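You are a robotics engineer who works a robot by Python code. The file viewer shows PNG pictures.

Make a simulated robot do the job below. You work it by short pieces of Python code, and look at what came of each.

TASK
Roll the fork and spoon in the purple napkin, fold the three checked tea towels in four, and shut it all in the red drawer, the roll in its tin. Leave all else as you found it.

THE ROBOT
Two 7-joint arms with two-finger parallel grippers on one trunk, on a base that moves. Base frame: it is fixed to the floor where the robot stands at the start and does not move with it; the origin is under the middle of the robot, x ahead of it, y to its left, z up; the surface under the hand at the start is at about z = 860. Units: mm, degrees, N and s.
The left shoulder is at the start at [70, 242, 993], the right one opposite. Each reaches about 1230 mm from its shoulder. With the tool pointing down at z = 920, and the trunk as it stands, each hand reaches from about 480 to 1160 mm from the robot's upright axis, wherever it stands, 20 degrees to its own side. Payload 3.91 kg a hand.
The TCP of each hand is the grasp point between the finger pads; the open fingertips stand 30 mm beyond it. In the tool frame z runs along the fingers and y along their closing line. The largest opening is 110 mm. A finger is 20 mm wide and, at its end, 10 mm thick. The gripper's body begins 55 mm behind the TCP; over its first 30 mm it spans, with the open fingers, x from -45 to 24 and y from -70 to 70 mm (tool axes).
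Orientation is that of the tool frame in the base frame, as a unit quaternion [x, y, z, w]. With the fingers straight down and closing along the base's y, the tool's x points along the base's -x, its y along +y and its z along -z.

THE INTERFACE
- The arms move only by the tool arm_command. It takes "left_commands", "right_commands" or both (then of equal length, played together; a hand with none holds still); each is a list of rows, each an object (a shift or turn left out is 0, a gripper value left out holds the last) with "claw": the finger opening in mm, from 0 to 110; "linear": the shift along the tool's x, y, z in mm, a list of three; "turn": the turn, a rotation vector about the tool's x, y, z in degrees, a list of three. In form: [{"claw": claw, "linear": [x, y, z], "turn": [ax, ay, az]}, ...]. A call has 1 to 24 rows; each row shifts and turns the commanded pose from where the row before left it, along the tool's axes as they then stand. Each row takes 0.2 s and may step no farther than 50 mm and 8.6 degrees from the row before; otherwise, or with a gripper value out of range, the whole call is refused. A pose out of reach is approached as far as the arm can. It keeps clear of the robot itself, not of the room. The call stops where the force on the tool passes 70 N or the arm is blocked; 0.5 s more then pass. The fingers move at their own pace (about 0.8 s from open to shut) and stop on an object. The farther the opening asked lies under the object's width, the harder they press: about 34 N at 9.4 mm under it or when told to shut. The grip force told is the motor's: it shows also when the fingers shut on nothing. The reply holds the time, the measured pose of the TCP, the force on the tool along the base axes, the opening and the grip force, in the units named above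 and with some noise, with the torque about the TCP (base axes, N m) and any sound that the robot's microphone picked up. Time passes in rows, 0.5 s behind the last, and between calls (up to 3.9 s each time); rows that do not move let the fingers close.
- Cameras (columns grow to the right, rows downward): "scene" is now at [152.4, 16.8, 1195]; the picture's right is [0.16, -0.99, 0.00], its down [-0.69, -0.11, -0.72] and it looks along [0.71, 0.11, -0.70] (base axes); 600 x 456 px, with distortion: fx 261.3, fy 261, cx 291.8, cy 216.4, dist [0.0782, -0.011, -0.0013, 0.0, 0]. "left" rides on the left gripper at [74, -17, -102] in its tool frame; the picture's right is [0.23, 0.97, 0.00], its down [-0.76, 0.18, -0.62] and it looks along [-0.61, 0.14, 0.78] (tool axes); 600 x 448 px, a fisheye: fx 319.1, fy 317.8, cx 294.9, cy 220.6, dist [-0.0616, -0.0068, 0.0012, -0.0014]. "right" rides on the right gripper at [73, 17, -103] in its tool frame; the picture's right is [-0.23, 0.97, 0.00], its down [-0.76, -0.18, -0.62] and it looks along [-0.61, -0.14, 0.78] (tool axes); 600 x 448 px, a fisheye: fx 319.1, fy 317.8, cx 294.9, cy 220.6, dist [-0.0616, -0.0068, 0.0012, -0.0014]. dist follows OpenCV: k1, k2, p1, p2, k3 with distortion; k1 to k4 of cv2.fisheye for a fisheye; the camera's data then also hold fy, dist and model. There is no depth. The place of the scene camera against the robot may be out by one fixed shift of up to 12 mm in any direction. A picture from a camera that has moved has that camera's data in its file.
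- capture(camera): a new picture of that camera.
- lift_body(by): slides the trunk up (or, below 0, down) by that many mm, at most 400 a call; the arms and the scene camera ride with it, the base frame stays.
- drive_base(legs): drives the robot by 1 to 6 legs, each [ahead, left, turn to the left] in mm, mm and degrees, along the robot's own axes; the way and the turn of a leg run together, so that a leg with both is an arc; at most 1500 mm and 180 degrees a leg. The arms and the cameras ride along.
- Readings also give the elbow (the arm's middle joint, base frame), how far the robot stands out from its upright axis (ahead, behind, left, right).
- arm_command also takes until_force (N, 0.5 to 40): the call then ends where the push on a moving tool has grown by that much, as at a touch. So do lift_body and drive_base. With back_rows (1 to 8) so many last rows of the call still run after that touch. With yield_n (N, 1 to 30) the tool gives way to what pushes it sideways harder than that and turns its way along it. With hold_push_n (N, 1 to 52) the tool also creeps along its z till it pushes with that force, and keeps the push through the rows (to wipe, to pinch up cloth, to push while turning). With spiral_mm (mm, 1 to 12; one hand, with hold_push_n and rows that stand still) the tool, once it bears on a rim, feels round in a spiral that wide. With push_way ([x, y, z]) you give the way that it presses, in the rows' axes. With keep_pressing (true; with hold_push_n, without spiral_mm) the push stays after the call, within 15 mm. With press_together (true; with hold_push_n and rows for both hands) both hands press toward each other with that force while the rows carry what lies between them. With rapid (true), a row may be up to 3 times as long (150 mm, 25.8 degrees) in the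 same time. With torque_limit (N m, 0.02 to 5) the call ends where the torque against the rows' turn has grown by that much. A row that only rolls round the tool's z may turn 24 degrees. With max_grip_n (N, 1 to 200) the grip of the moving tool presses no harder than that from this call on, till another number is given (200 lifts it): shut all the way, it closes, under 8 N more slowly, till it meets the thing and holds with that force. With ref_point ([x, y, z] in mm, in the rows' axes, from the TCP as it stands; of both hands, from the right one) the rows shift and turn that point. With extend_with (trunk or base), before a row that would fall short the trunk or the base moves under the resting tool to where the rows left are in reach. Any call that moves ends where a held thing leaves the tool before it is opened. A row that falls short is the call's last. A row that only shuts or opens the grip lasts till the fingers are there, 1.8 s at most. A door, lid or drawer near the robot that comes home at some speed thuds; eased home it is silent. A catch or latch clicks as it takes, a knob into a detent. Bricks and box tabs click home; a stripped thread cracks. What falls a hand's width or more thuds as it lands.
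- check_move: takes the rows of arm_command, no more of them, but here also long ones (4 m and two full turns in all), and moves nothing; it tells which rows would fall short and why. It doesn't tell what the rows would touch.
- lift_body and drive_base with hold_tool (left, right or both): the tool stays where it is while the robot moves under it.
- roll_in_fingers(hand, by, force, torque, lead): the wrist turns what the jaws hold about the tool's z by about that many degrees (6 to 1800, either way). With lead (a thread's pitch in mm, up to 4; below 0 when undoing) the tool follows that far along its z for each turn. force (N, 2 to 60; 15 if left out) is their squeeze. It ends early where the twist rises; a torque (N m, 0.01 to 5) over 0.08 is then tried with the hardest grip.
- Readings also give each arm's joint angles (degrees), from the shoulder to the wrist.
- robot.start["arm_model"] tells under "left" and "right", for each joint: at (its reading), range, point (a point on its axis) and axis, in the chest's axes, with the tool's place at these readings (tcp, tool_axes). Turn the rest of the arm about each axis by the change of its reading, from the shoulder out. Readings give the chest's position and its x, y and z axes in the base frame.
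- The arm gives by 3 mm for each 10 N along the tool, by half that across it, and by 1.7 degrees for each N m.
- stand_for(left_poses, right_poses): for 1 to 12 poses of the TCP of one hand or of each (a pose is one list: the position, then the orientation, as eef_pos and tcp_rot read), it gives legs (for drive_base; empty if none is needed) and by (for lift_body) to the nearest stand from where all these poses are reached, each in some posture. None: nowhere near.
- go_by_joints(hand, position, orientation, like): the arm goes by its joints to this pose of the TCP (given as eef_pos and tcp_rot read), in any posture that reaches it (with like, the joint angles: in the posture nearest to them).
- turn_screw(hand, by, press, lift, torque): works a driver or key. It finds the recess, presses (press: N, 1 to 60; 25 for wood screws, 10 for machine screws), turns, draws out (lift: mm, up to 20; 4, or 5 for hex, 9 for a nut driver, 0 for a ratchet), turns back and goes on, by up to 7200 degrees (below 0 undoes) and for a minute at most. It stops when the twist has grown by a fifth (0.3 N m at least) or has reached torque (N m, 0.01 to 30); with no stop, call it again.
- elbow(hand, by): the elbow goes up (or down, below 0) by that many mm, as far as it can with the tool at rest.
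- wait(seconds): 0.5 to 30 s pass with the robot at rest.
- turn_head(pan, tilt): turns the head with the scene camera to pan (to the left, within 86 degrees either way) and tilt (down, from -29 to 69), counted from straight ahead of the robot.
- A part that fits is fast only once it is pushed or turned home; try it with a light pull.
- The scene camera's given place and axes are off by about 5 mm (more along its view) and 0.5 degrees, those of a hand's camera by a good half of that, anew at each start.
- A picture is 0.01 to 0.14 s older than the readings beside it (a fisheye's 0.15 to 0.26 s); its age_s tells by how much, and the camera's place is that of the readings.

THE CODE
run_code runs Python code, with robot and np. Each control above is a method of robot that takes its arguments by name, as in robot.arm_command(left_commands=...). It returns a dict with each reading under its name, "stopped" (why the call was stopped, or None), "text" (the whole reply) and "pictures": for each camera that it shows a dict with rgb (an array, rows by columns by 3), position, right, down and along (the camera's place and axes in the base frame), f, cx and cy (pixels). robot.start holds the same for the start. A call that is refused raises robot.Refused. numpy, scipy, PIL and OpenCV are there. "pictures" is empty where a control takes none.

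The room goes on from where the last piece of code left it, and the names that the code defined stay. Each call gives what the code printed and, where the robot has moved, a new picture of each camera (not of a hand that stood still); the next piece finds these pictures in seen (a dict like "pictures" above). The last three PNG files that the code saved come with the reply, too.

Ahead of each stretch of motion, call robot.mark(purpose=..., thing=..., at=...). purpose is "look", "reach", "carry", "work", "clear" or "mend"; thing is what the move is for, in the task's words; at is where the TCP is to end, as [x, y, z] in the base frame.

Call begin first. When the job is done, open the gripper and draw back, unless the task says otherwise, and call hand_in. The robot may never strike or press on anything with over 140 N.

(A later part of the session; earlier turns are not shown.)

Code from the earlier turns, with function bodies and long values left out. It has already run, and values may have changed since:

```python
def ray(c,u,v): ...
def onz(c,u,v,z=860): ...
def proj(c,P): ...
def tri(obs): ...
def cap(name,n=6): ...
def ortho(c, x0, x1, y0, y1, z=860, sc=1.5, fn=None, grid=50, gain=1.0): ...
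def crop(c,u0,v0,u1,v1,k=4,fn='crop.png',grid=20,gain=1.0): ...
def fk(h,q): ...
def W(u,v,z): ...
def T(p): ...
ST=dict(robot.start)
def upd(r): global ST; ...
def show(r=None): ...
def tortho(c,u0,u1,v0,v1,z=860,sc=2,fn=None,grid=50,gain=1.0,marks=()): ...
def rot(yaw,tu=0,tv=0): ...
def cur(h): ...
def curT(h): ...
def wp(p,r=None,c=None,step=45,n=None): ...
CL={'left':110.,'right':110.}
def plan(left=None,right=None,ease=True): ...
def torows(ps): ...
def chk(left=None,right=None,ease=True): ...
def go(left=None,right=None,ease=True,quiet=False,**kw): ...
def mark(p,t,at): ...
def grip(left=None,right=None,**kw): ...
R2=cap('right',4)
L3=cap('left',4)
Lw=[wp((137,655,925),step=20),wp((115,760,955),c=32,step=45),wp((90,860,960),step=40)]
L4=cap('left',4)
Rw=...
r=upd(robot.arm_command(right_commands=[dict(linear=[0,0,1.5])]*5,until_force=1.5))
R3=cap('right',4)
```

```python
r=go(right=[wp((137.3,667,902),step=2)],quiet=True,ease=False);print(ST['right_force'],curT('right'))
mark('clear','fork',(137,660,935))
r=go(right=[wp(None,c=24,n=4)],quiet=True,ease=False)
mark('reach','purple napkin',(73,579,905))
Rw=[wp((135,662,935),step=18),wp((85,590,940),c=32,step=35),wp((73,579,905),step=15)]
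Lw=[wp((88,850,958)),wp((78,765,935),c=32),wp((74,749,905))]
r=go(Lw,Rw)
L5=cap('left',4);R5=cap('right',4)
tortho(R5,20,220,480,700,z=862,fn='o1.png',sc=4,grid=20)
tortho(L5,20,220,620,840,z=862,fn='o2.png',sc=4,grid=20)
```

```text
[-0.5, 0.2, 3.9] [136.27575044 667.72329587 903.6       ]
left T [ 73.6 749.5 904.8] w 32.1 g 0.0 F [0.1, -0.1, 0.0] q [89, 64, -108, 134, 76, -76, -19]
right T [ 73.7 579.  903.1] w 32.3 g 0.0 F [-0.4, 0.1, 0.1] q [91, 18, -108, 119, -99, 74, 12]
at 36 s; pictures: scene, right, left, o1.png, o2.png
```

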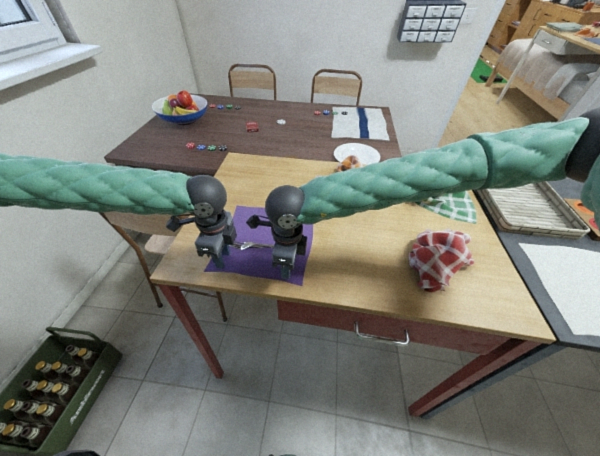

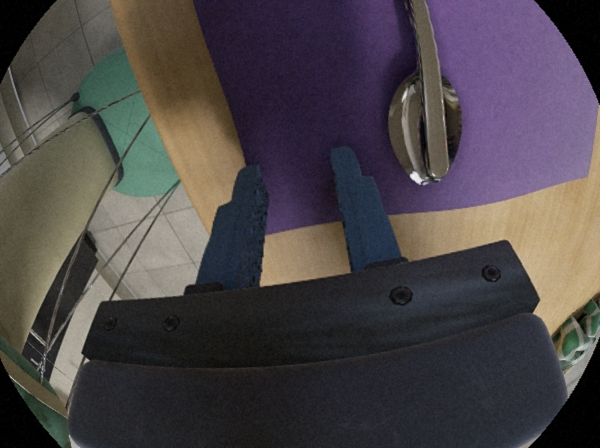

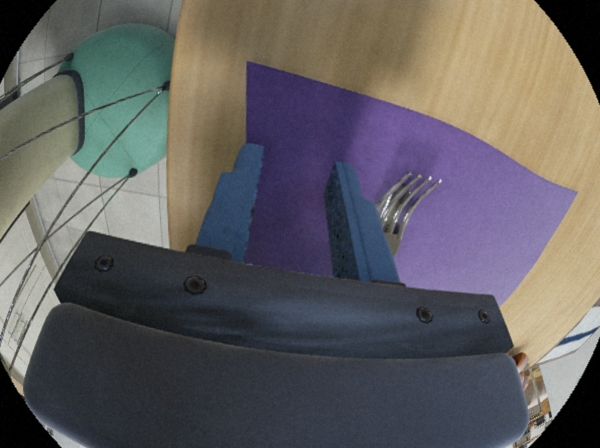

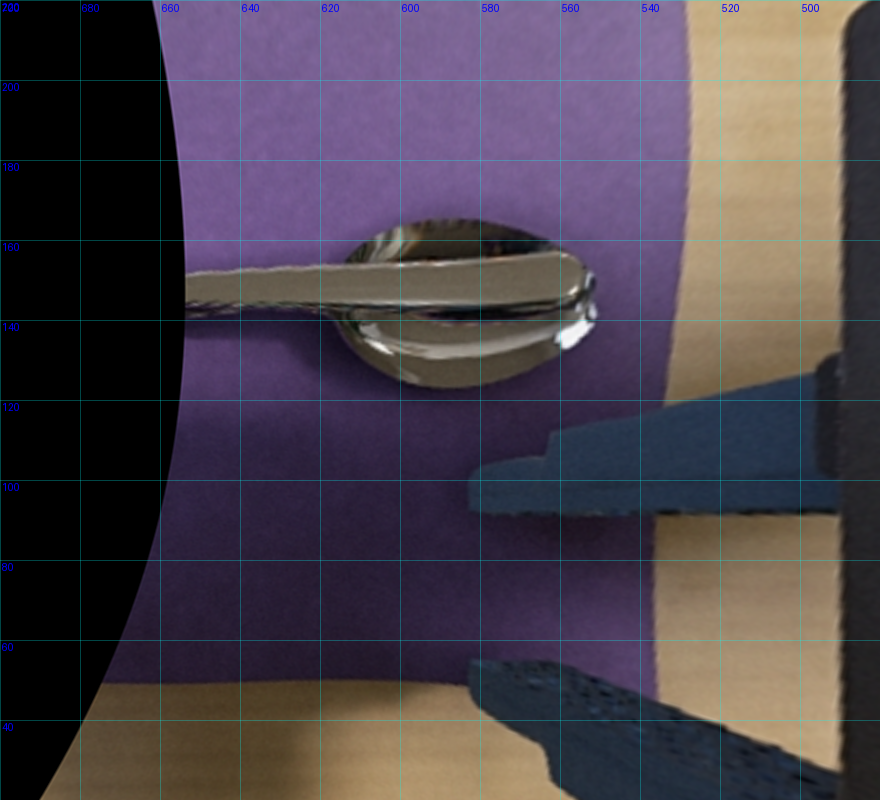

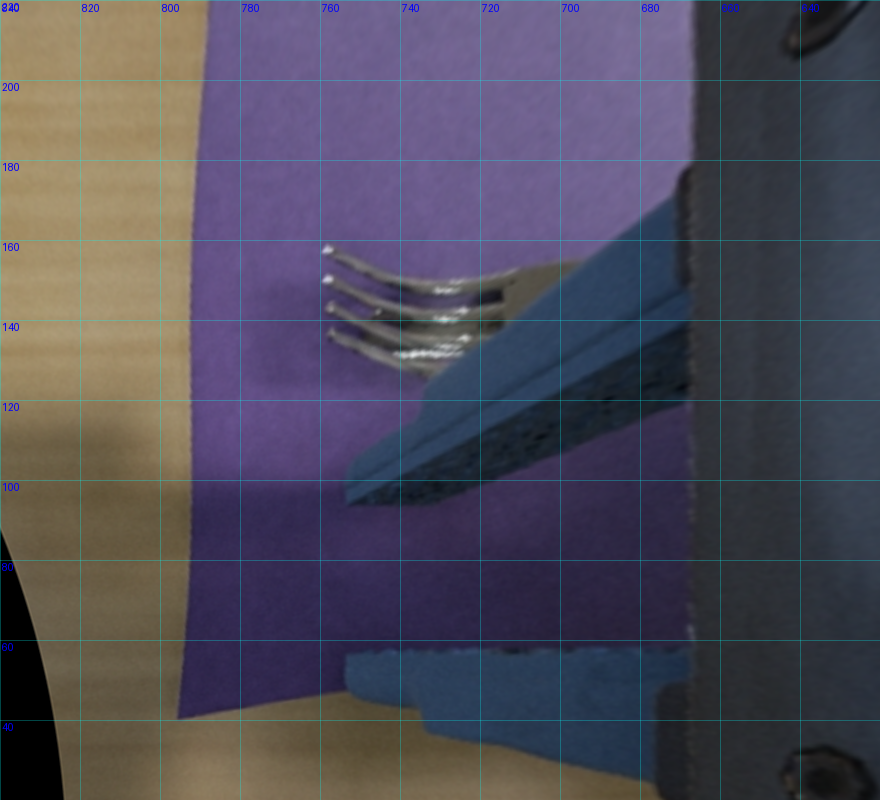

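```python
mark('work','purple napkin',(88,579,890))
r=go([wp((74.5,749,892.5),step=6)],[wp((76,579,892.5),step=6)],quiet=True)
def pinchrows(c0,side=0,wait=3,dc=4):
    rows=[dict(claw=float(c0))]*0+[dict(linear=[0,0,0]) for _ in range(wait)]
    c=c0
    while c>0:
        c1=max(0,c-dc)
        if c1<3: c1=0
        sh=side*(c-max(c1,3))/2
        rows.append(dict(claw=float(c1),linear=[0,float(sh),0]));c=c1
    rows+= [dict(claw=0.,linear=[0,0,0])]*2
    return rows
rows=pinchrows(32,1)
r=upd(robot.arm_command(left_commands=rows,right_commands=rows,hold_push_n=7,max_grip_n=200));CL['left']=CL['right']=0.
show(r);print(r['text'][-600:])
```

```text
left T [ 88.6 747.9 891.1] w 0.0 g 27.3 F [-0.6, -2.3, 6.0] q [88, 63, -108, 131, 76, -76, -20]
right T [ 90.  579.8 891.4] w 1.7 g 34.3 F [-2.0, 2.6, 8.7] q [90, 18, -108, 117, -99, 74, 10]
ight_wrist_torque: [0.04, 0.04, -0.01]
right_width: 1.7
right_gripper_force: 34.3
right_joint angles: [89.7, 18.3, -107.7, 117.1, -99.0, 73.8, 9.9]
right_elbow: [634.0, -125.0, 1227.0]
left joints allow a turn about the tool's z of: [150.0, -190.0]
right joints allow a turn about the tool's z of: [180.0, -180.0]
trunk travel left (down, up): [-688.0, 252.0]
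robot x, y, heading: [-24.5, 109.7, 13.4]
stands out: [680.0, 270.0, 800.0, 460.0]
chest position: [-22.3, 114.1, 1240.3]
chest axes: [[0.9736, 0.2281, -0.0077], [-0.2281, 0.9736, -0.0027], [0.0069, 0.0044, 1.0]]
head pan, tilt: [9.1, 43.7]
at 40 s; pictures: scene, right, left
```

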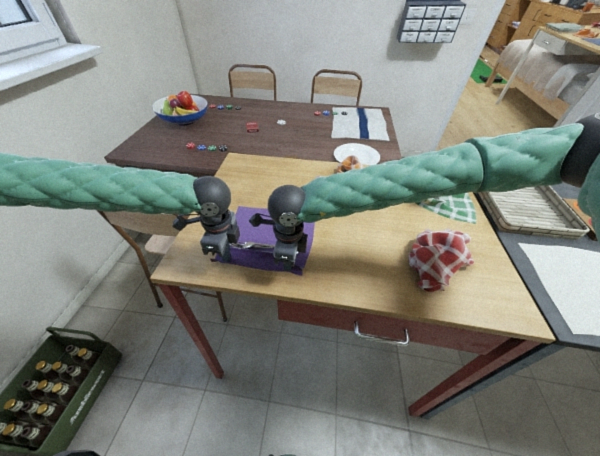

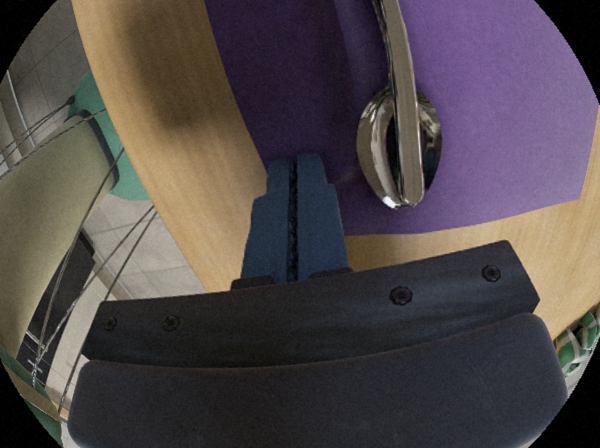

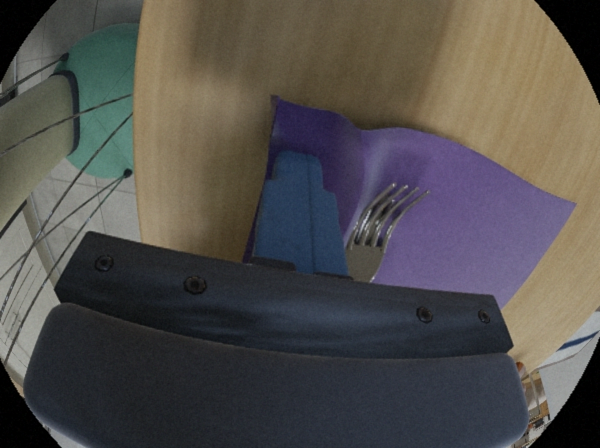

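```python
L6=cap('left',6);R6=cap('right',6);S6=cap('scene',8)
crop(L6,180,60,480,300,k=5,fn='c1.png',gain=1.8);crop(R6,180,0,480,300,k=4,fn='c2.png',gain=1.8);crop(S6,190,195,330,295,k=10,fn='c3.png',gain=1.5)
```

```text
at 40 s; pictures: c1.png, c2.png, c3.png
```

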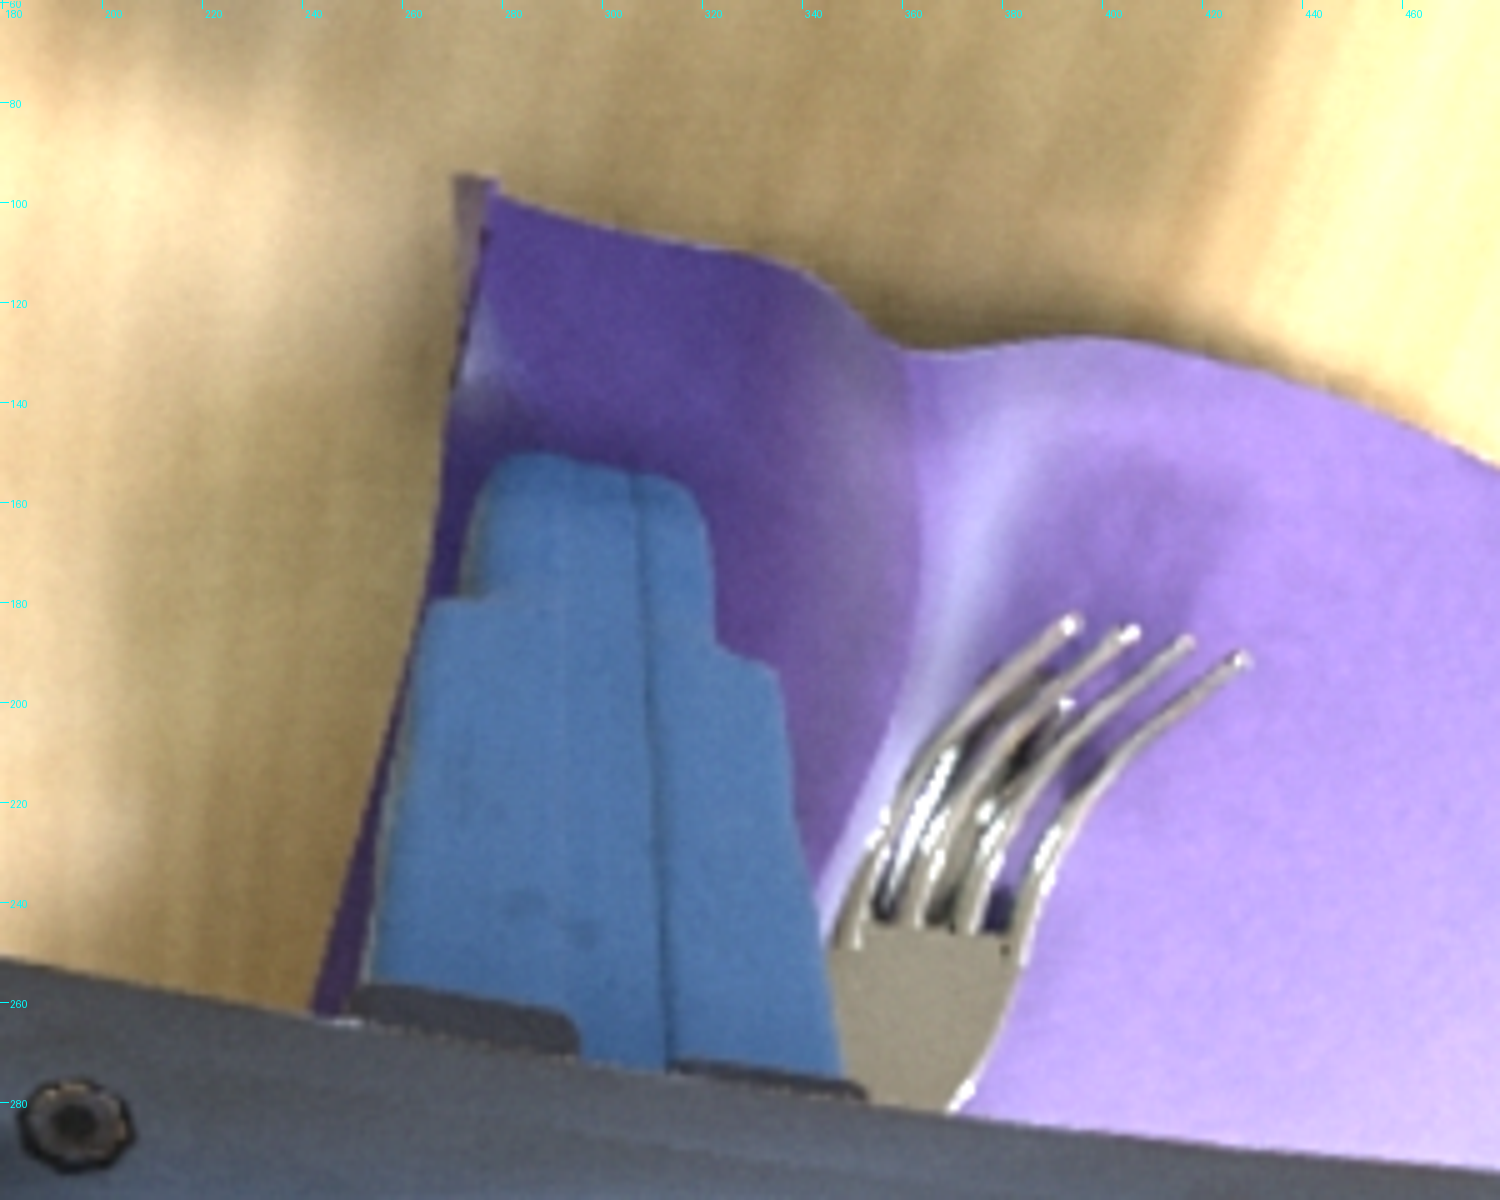

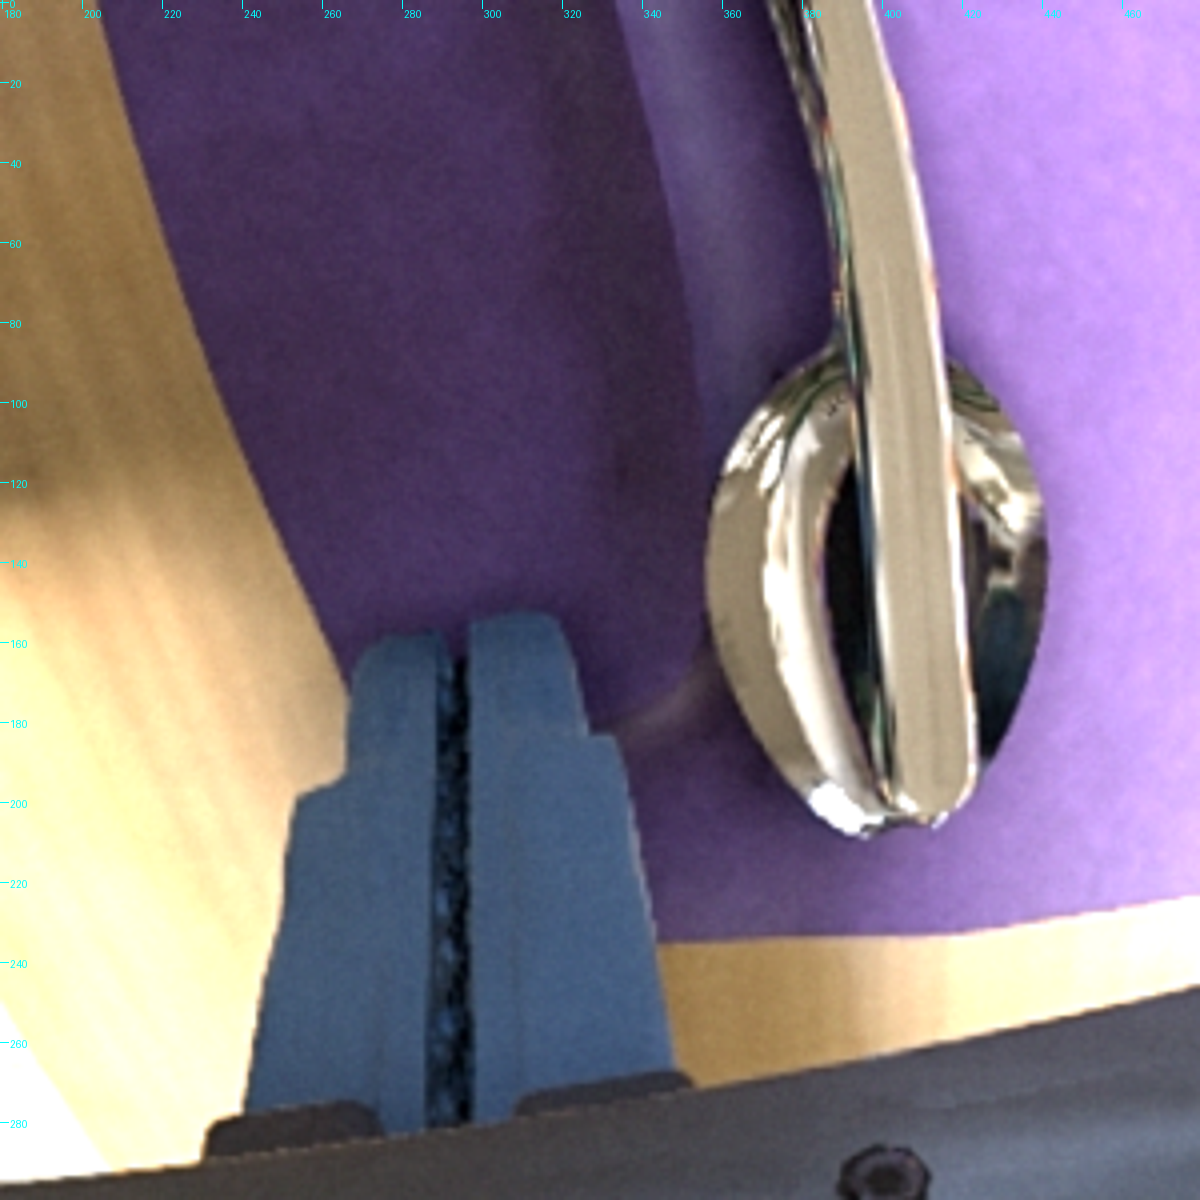

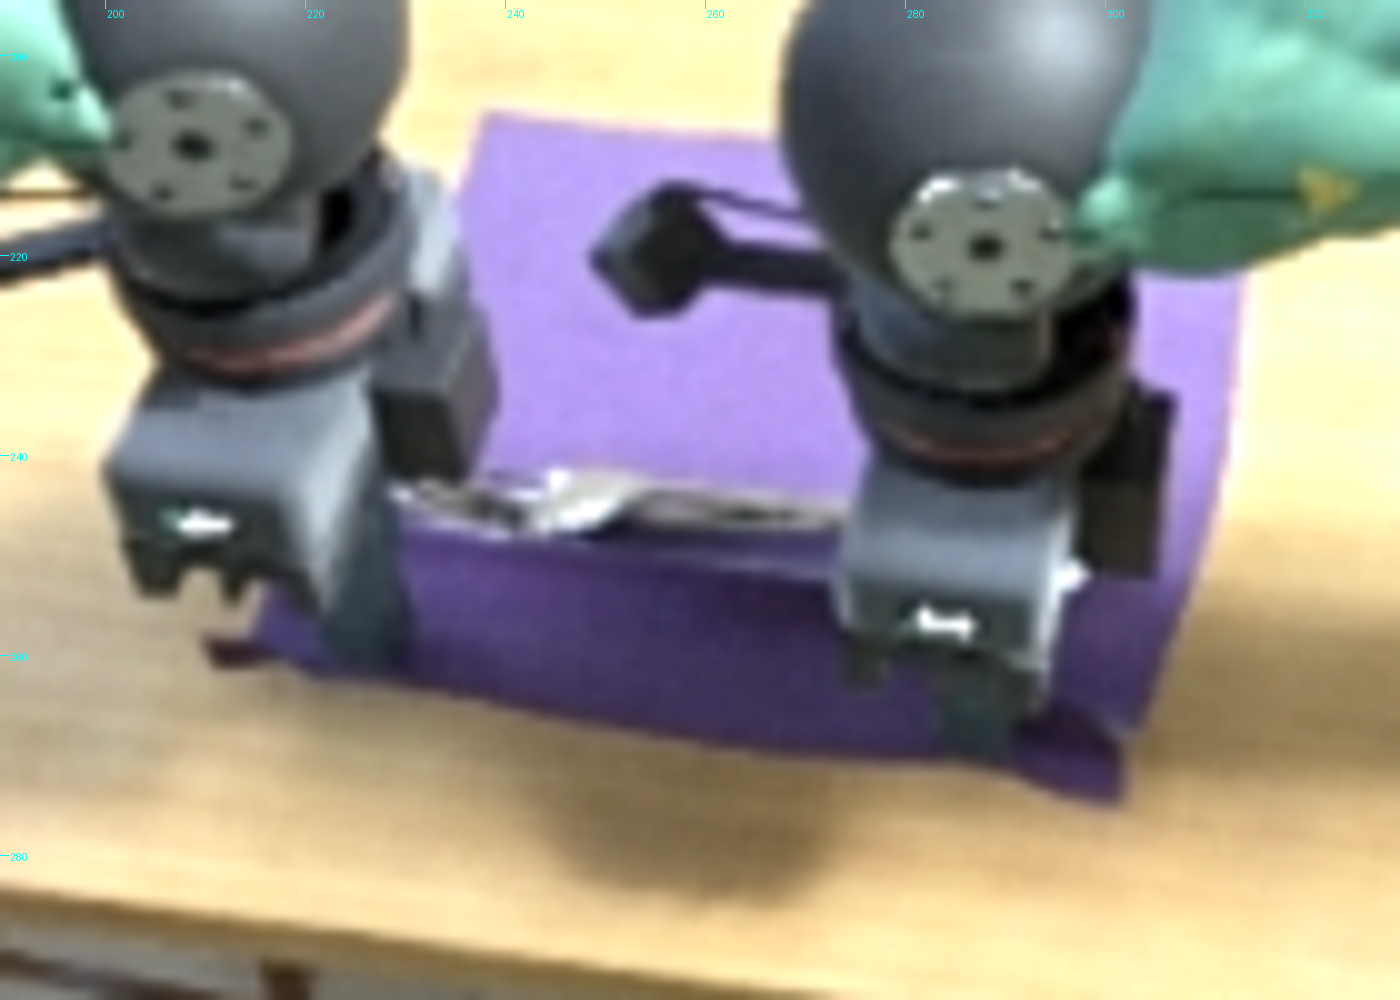

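```python
mark('mend','purple napkin',(90,765,915))
r=go(left=[wp((89,749,903),step=8),wp((90,765,918),c=48,n=4)])
L7=cap('left',6);S7=cap('scene',8);R7=cap('right',4)
crop(L7,180,60,560,300,k=4,fn='c1.png',gain=1.6);crop(S7,190,195,330,295,k=10,fn='c3.png',gain=1.5)
tortho(L7,20,220,640,840,z=862,fn='o2.png',sc=4,grid=20,gain=1.4)
```

```text
left T [ 90.7 765.5 915.2] w 48.3 g 0.0 F [0.2, 0.2, 0.0] q [89, 66, -107, 132, 78, -77, -22]
right T [ 90.1 579.5 891.4] w 1.7 g 33.5 F [-1.5, 1.7, 9.2] q [90, 18, -108, 117, -99, 74, 10]
at 42 s; pictures: scene, left, c1.png, c3.png, o2.png
```

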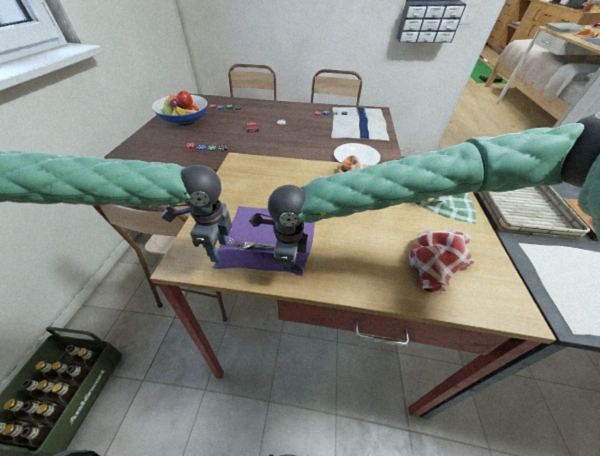

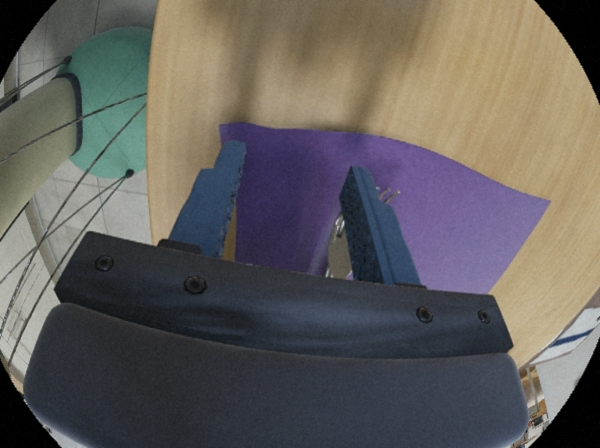

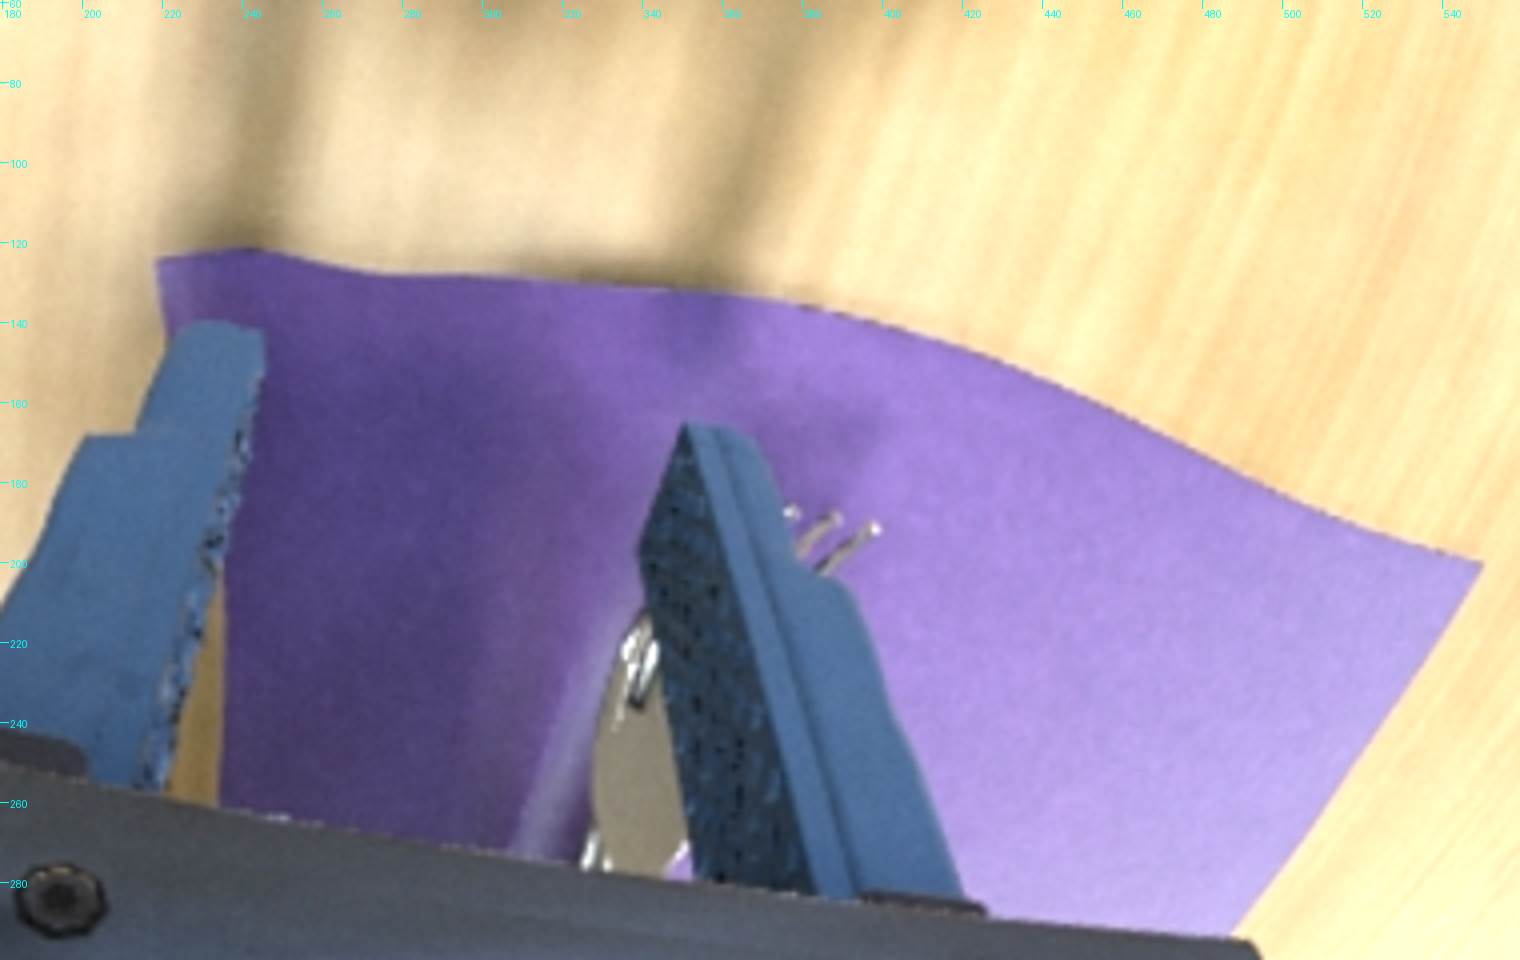

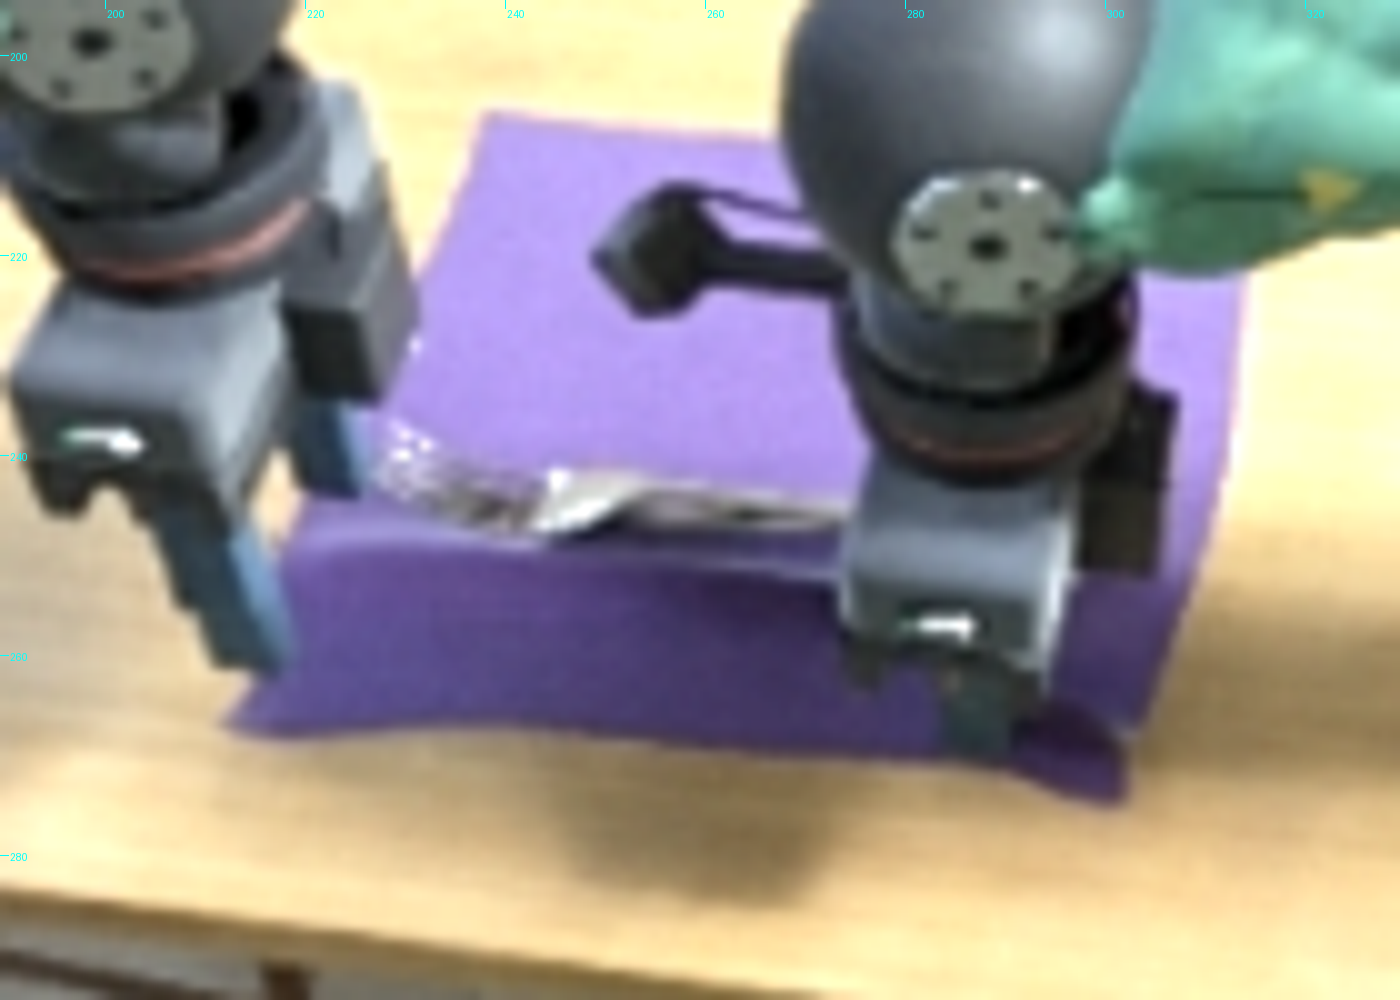

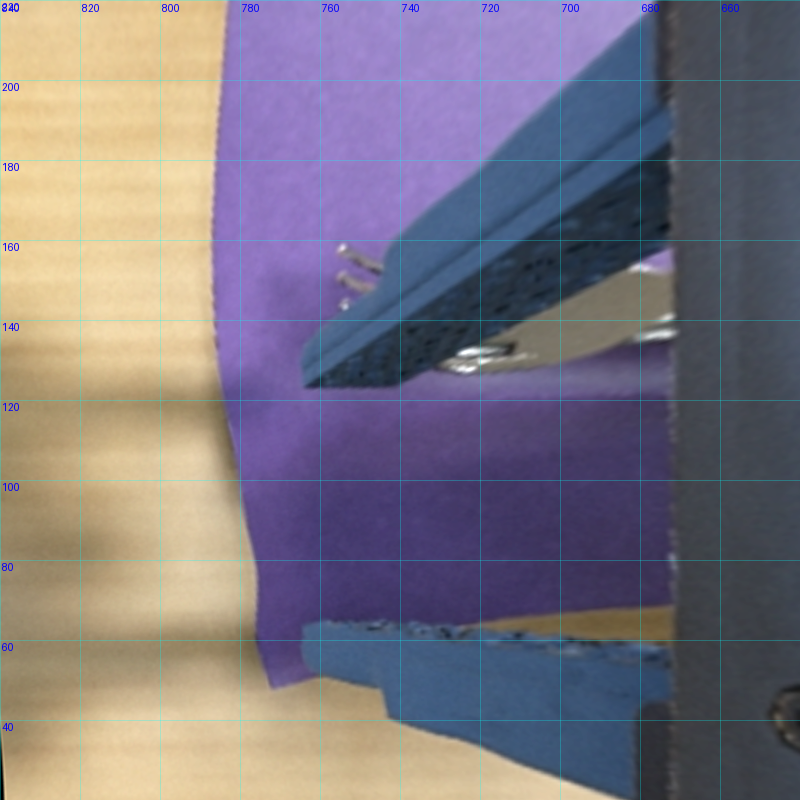

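```python
def tip(u,v,z,r):
    """TCP (table coords) that puts the fingertip centre at (u,v,z)"""
    return tuple(T(W(u,v,z)-30*r.apply([0,0,1.])))
mark('work','purple napkin',(112,580,926))
r1=rot(-90,12)
r=go([wp((95,763,940)),wp((102,758,965),c=48)],[wp(tip(94,580,877,rot(-90,4)),rot(-90,4),step=7),wp(tip(106,580,897,r1),r1,step=8)])
L8=cap('left',6);S8=cap('scene',8);R8=cap('right',4)
crop(L8,150,60,530,300,k=4,fn='c1.png',gain=1.6);crop(S8,190,195,330,295,k=10,fn='c3.png',gain=1.5);crop(R8,180,0,480,300,k=4,fn='c2.png',gain=1.8)
```

```text
left T [102.3 758.6 965.2] w 48.3 g 0.1 F [0.4, 0.0, 0.0] q [93, 65, -104, 132, 83, -81, -22]
right T [112.3 579.8 923.7] w 1.7 g 34.2 F [-0.3, -0.3, -0.2] q [90, 19, -104, 111, -84, 77, 0]
at 44 s; pictures: scene, right, left, c1.png, c3.png, c2.png
```

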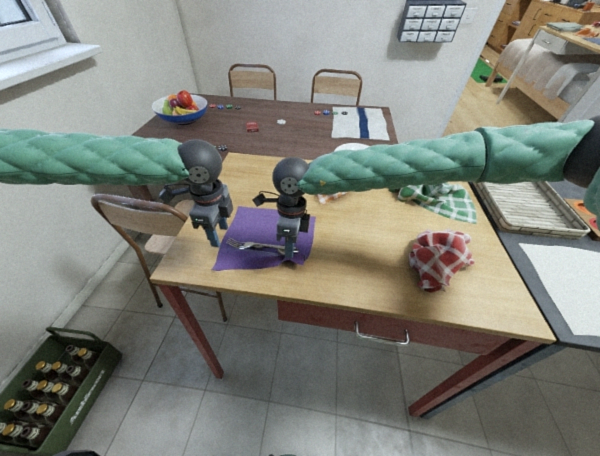

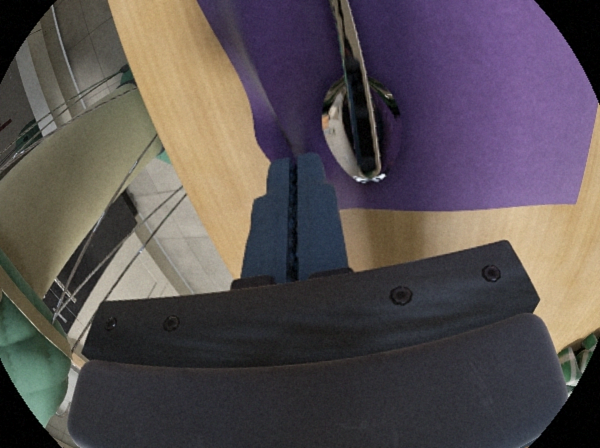

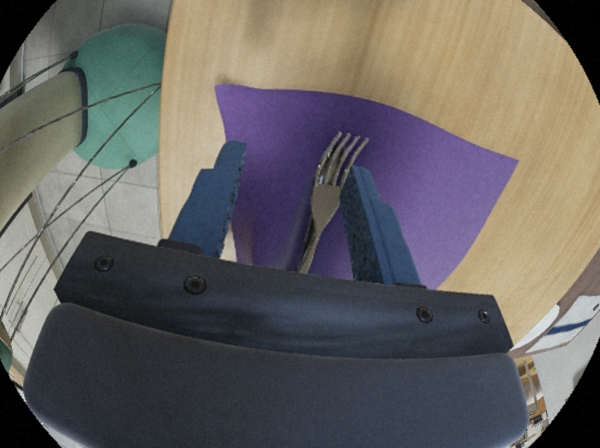

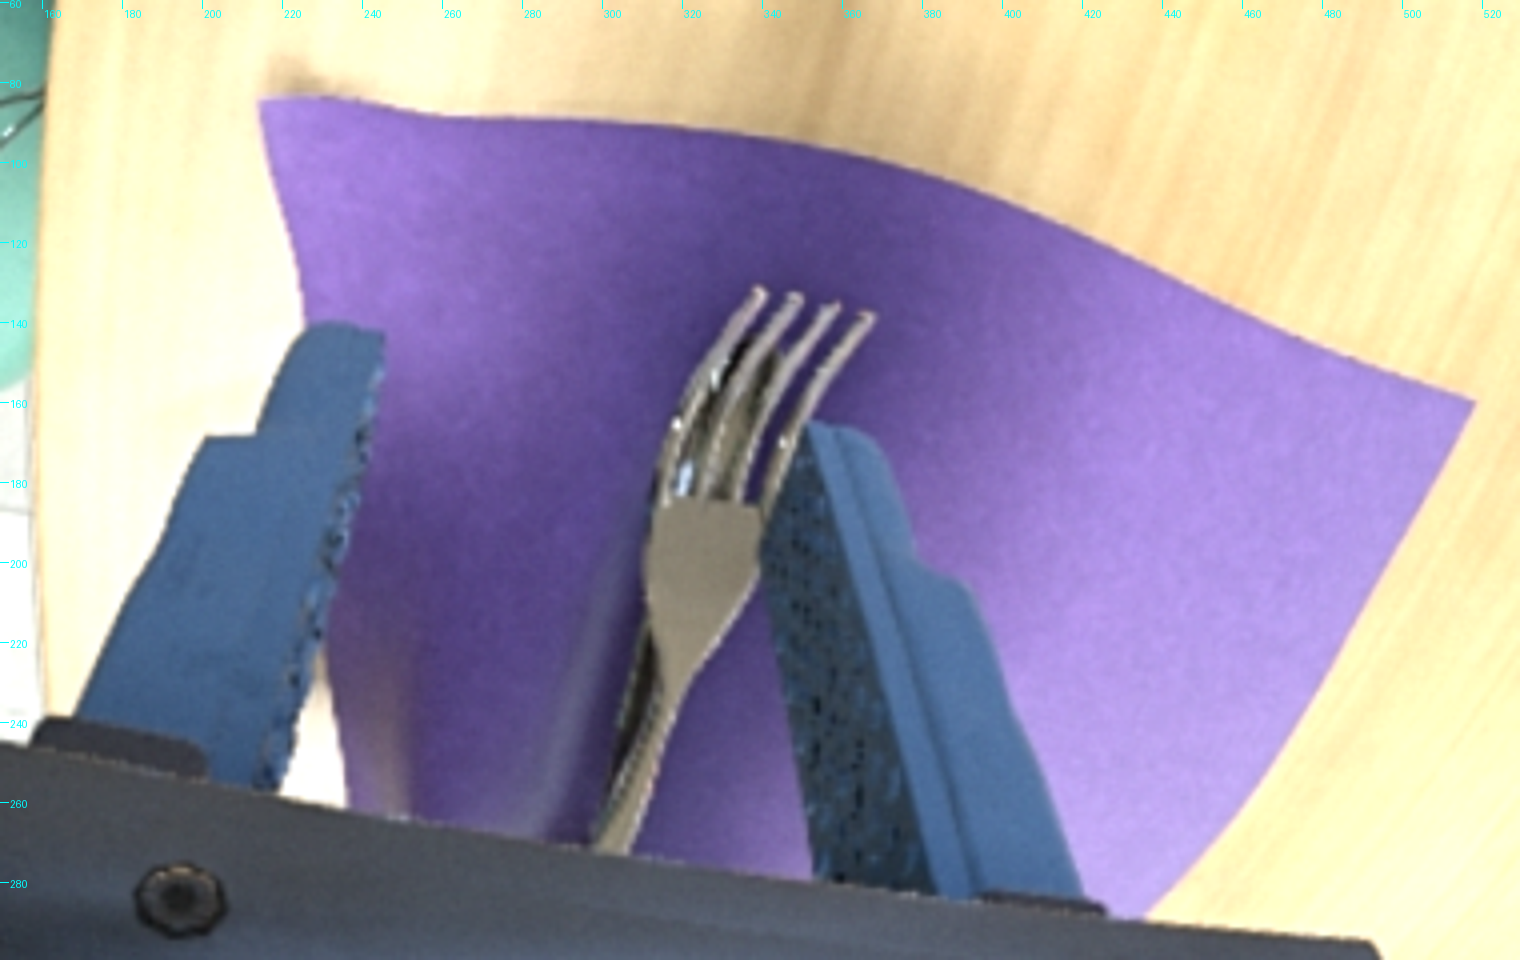

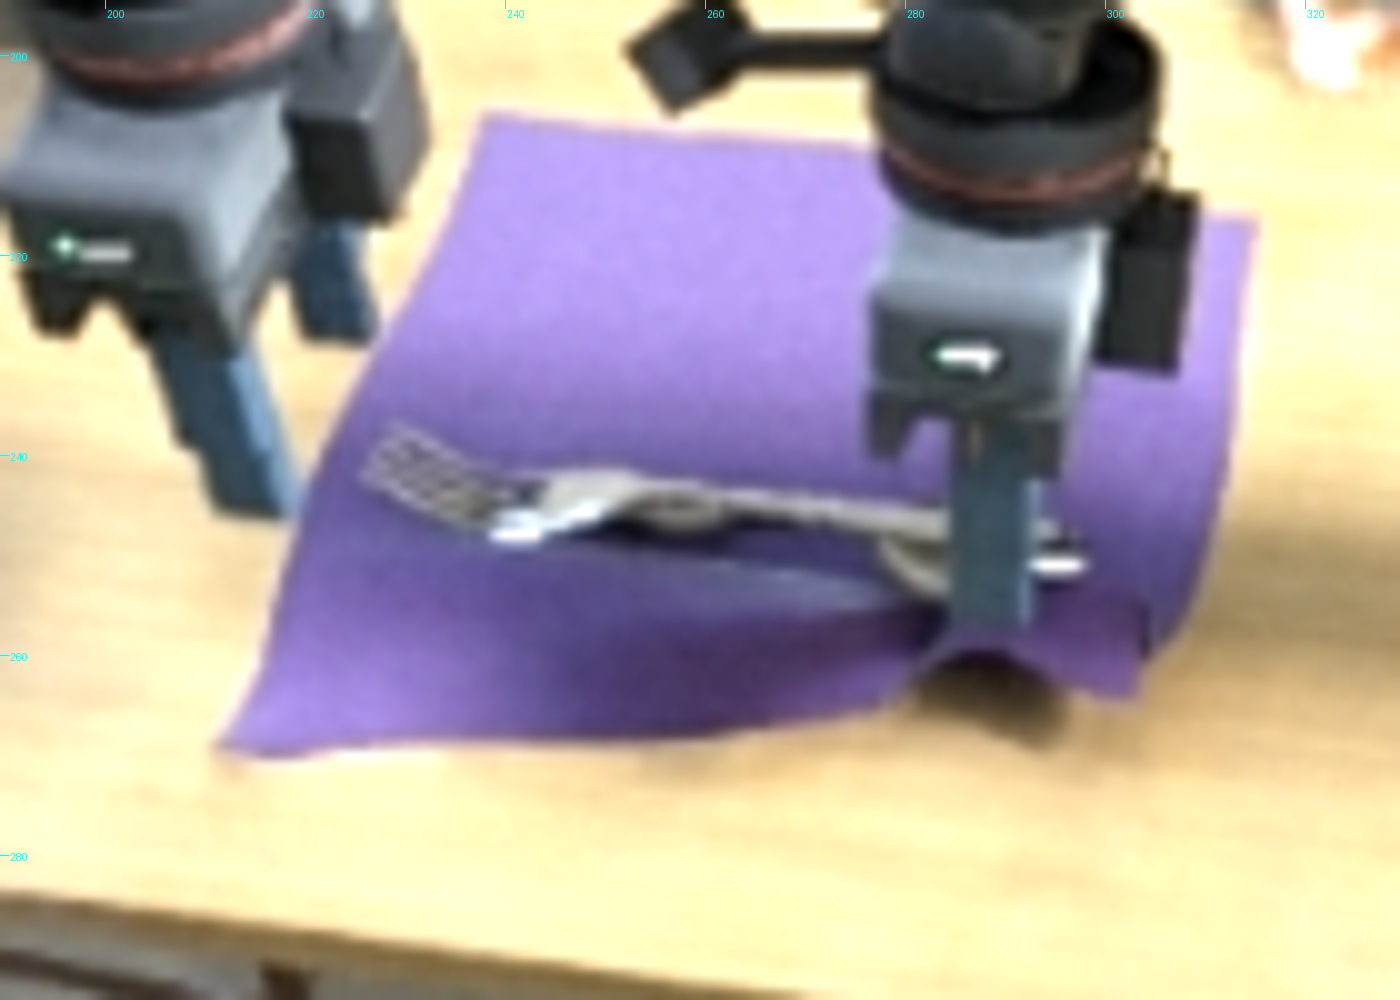

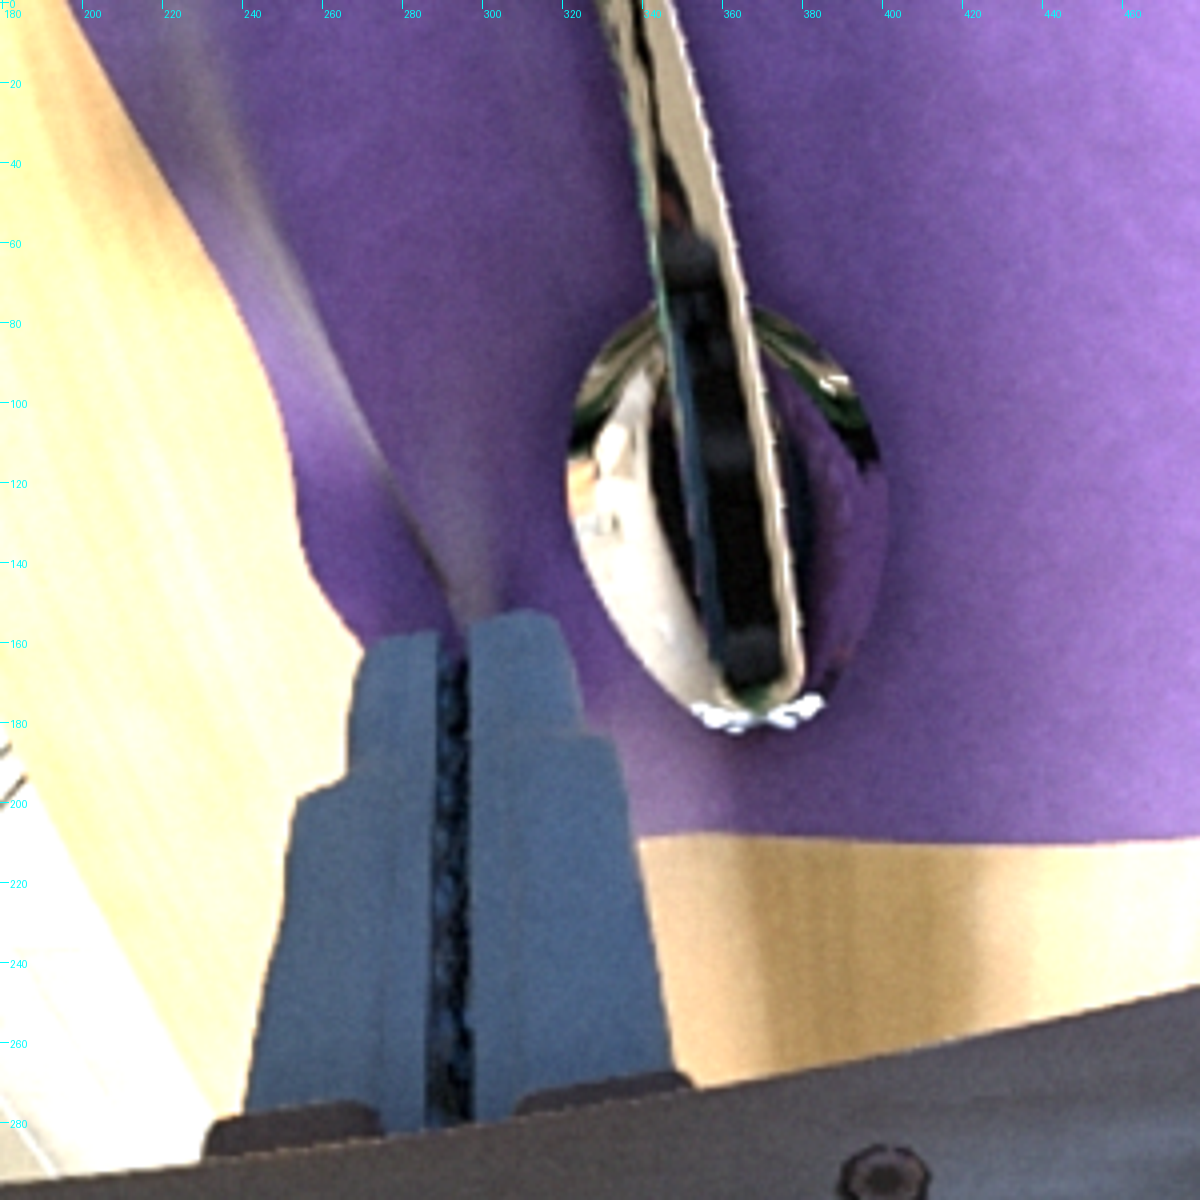

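```python
tortho(L8,20,220,640,840,z=862,fn='o2.png',sc=4,grid=20,gain=1.4)
tortho(S8,0,330,490,820,z=862,fn='o1.png',sc=3,grid=20,gain=1.4)
```

```text
at 44 s; pictures: o2.png, o1.png
```

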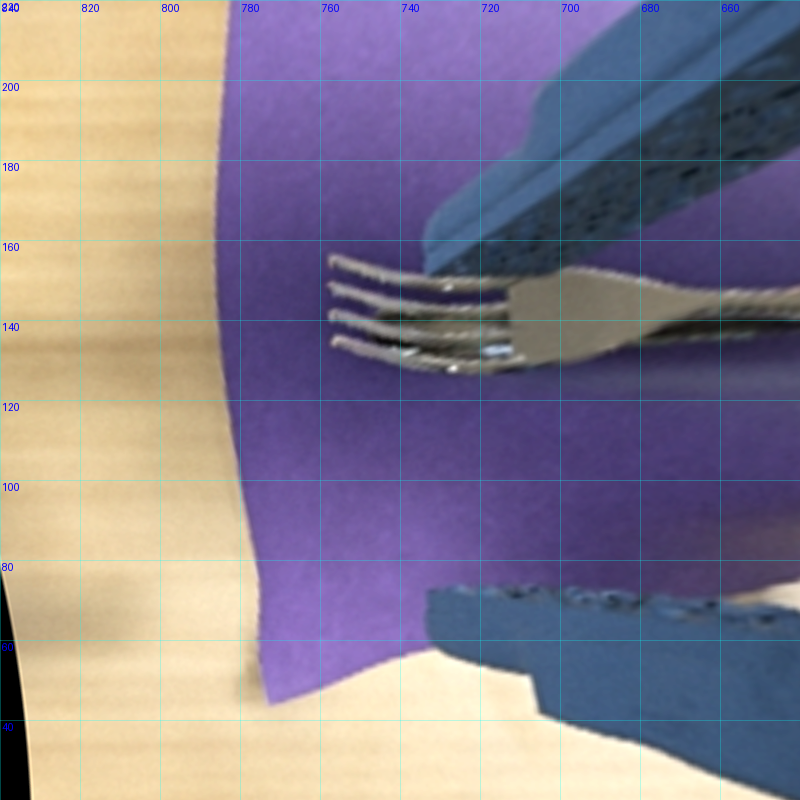

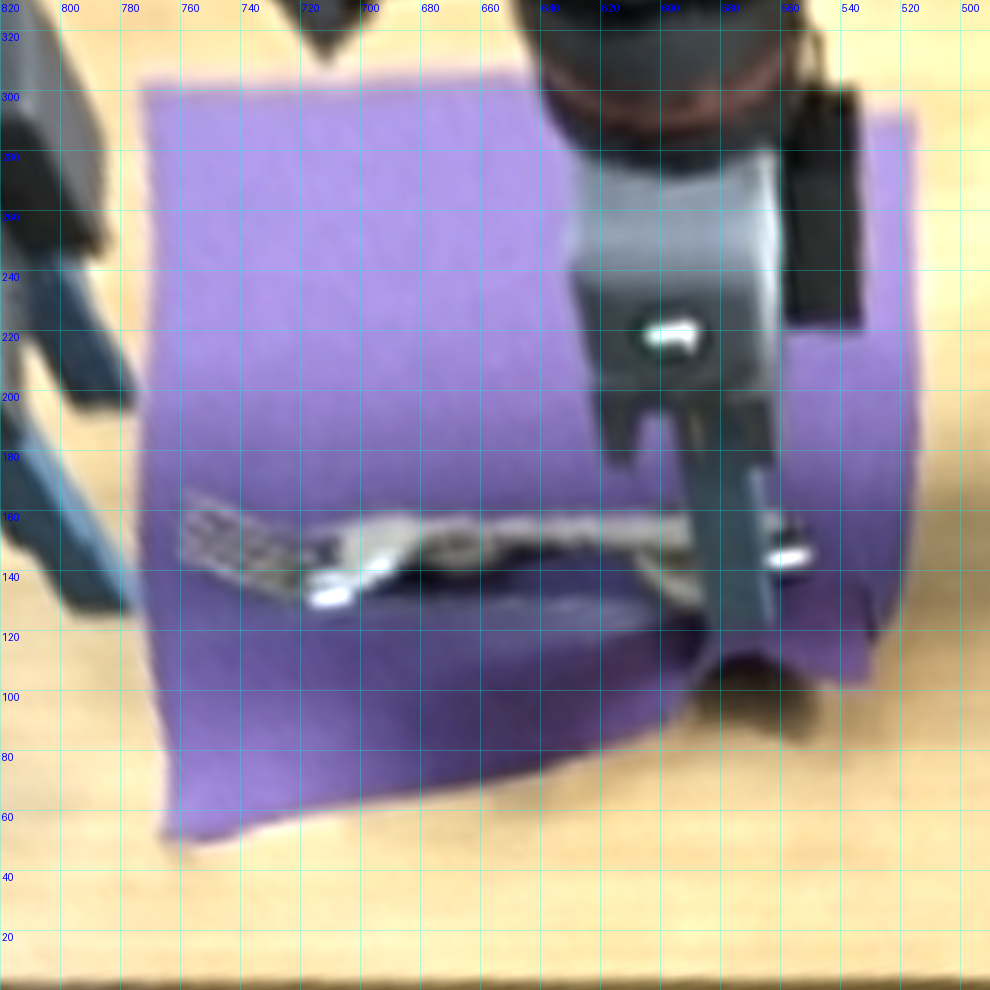

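```python
mark('mend','purple napkin',(88,747,890))
r=go(left=[wp((84,748,905),c=36,step=22),wp((83.5,747,892),step=6)],quiet=True)
r=upd(robot.arm_command(left_commands=[dict(linear=[0,0,0])]*5,hold_push_n=9));show(r)
rows=pinchrows(36,0.4,wait=1,dc=3.3)
r=upd(robot.arm_command(left_commands=rows,hold_push_n=9));CL['left']=0.;show(r)
L9=cap('left',6);S9=cap('scene',8)
crop(L9,150,60,530,300,k=4,fn='c1.png',gain=1.6);crop(S9,190,195,330,295,k=10,fn='c3.png',gain=1.5)
```

```text
left T [ 83.3 746.4 891. ] w 36.3 g 0.0 F [0.3, -1.0, 9.2] q [87, 63, -107, 132, 75, -76, -19]
right T [112.5 579.4 923.3] w 1.7 g 34.2 F [-0.5, -0.1, 0.2] q [89, 19, -104, 111, -84, 77, 0]
left T [ 89.7 746.  891. ] w 1.7 g 33.7 F [-1.6, -1.7, 9.4] q [87, 63, -107, 131, 75, -76, -20]
right T [112.5 579.5 923.5] w 1.7 g 34.0 F [-0.4, 0.4, -0.1] q [89, 19, -104, 111, -84, 77, 0]
at 52 s; pictures: scene, left, c1.png, c3.png
```

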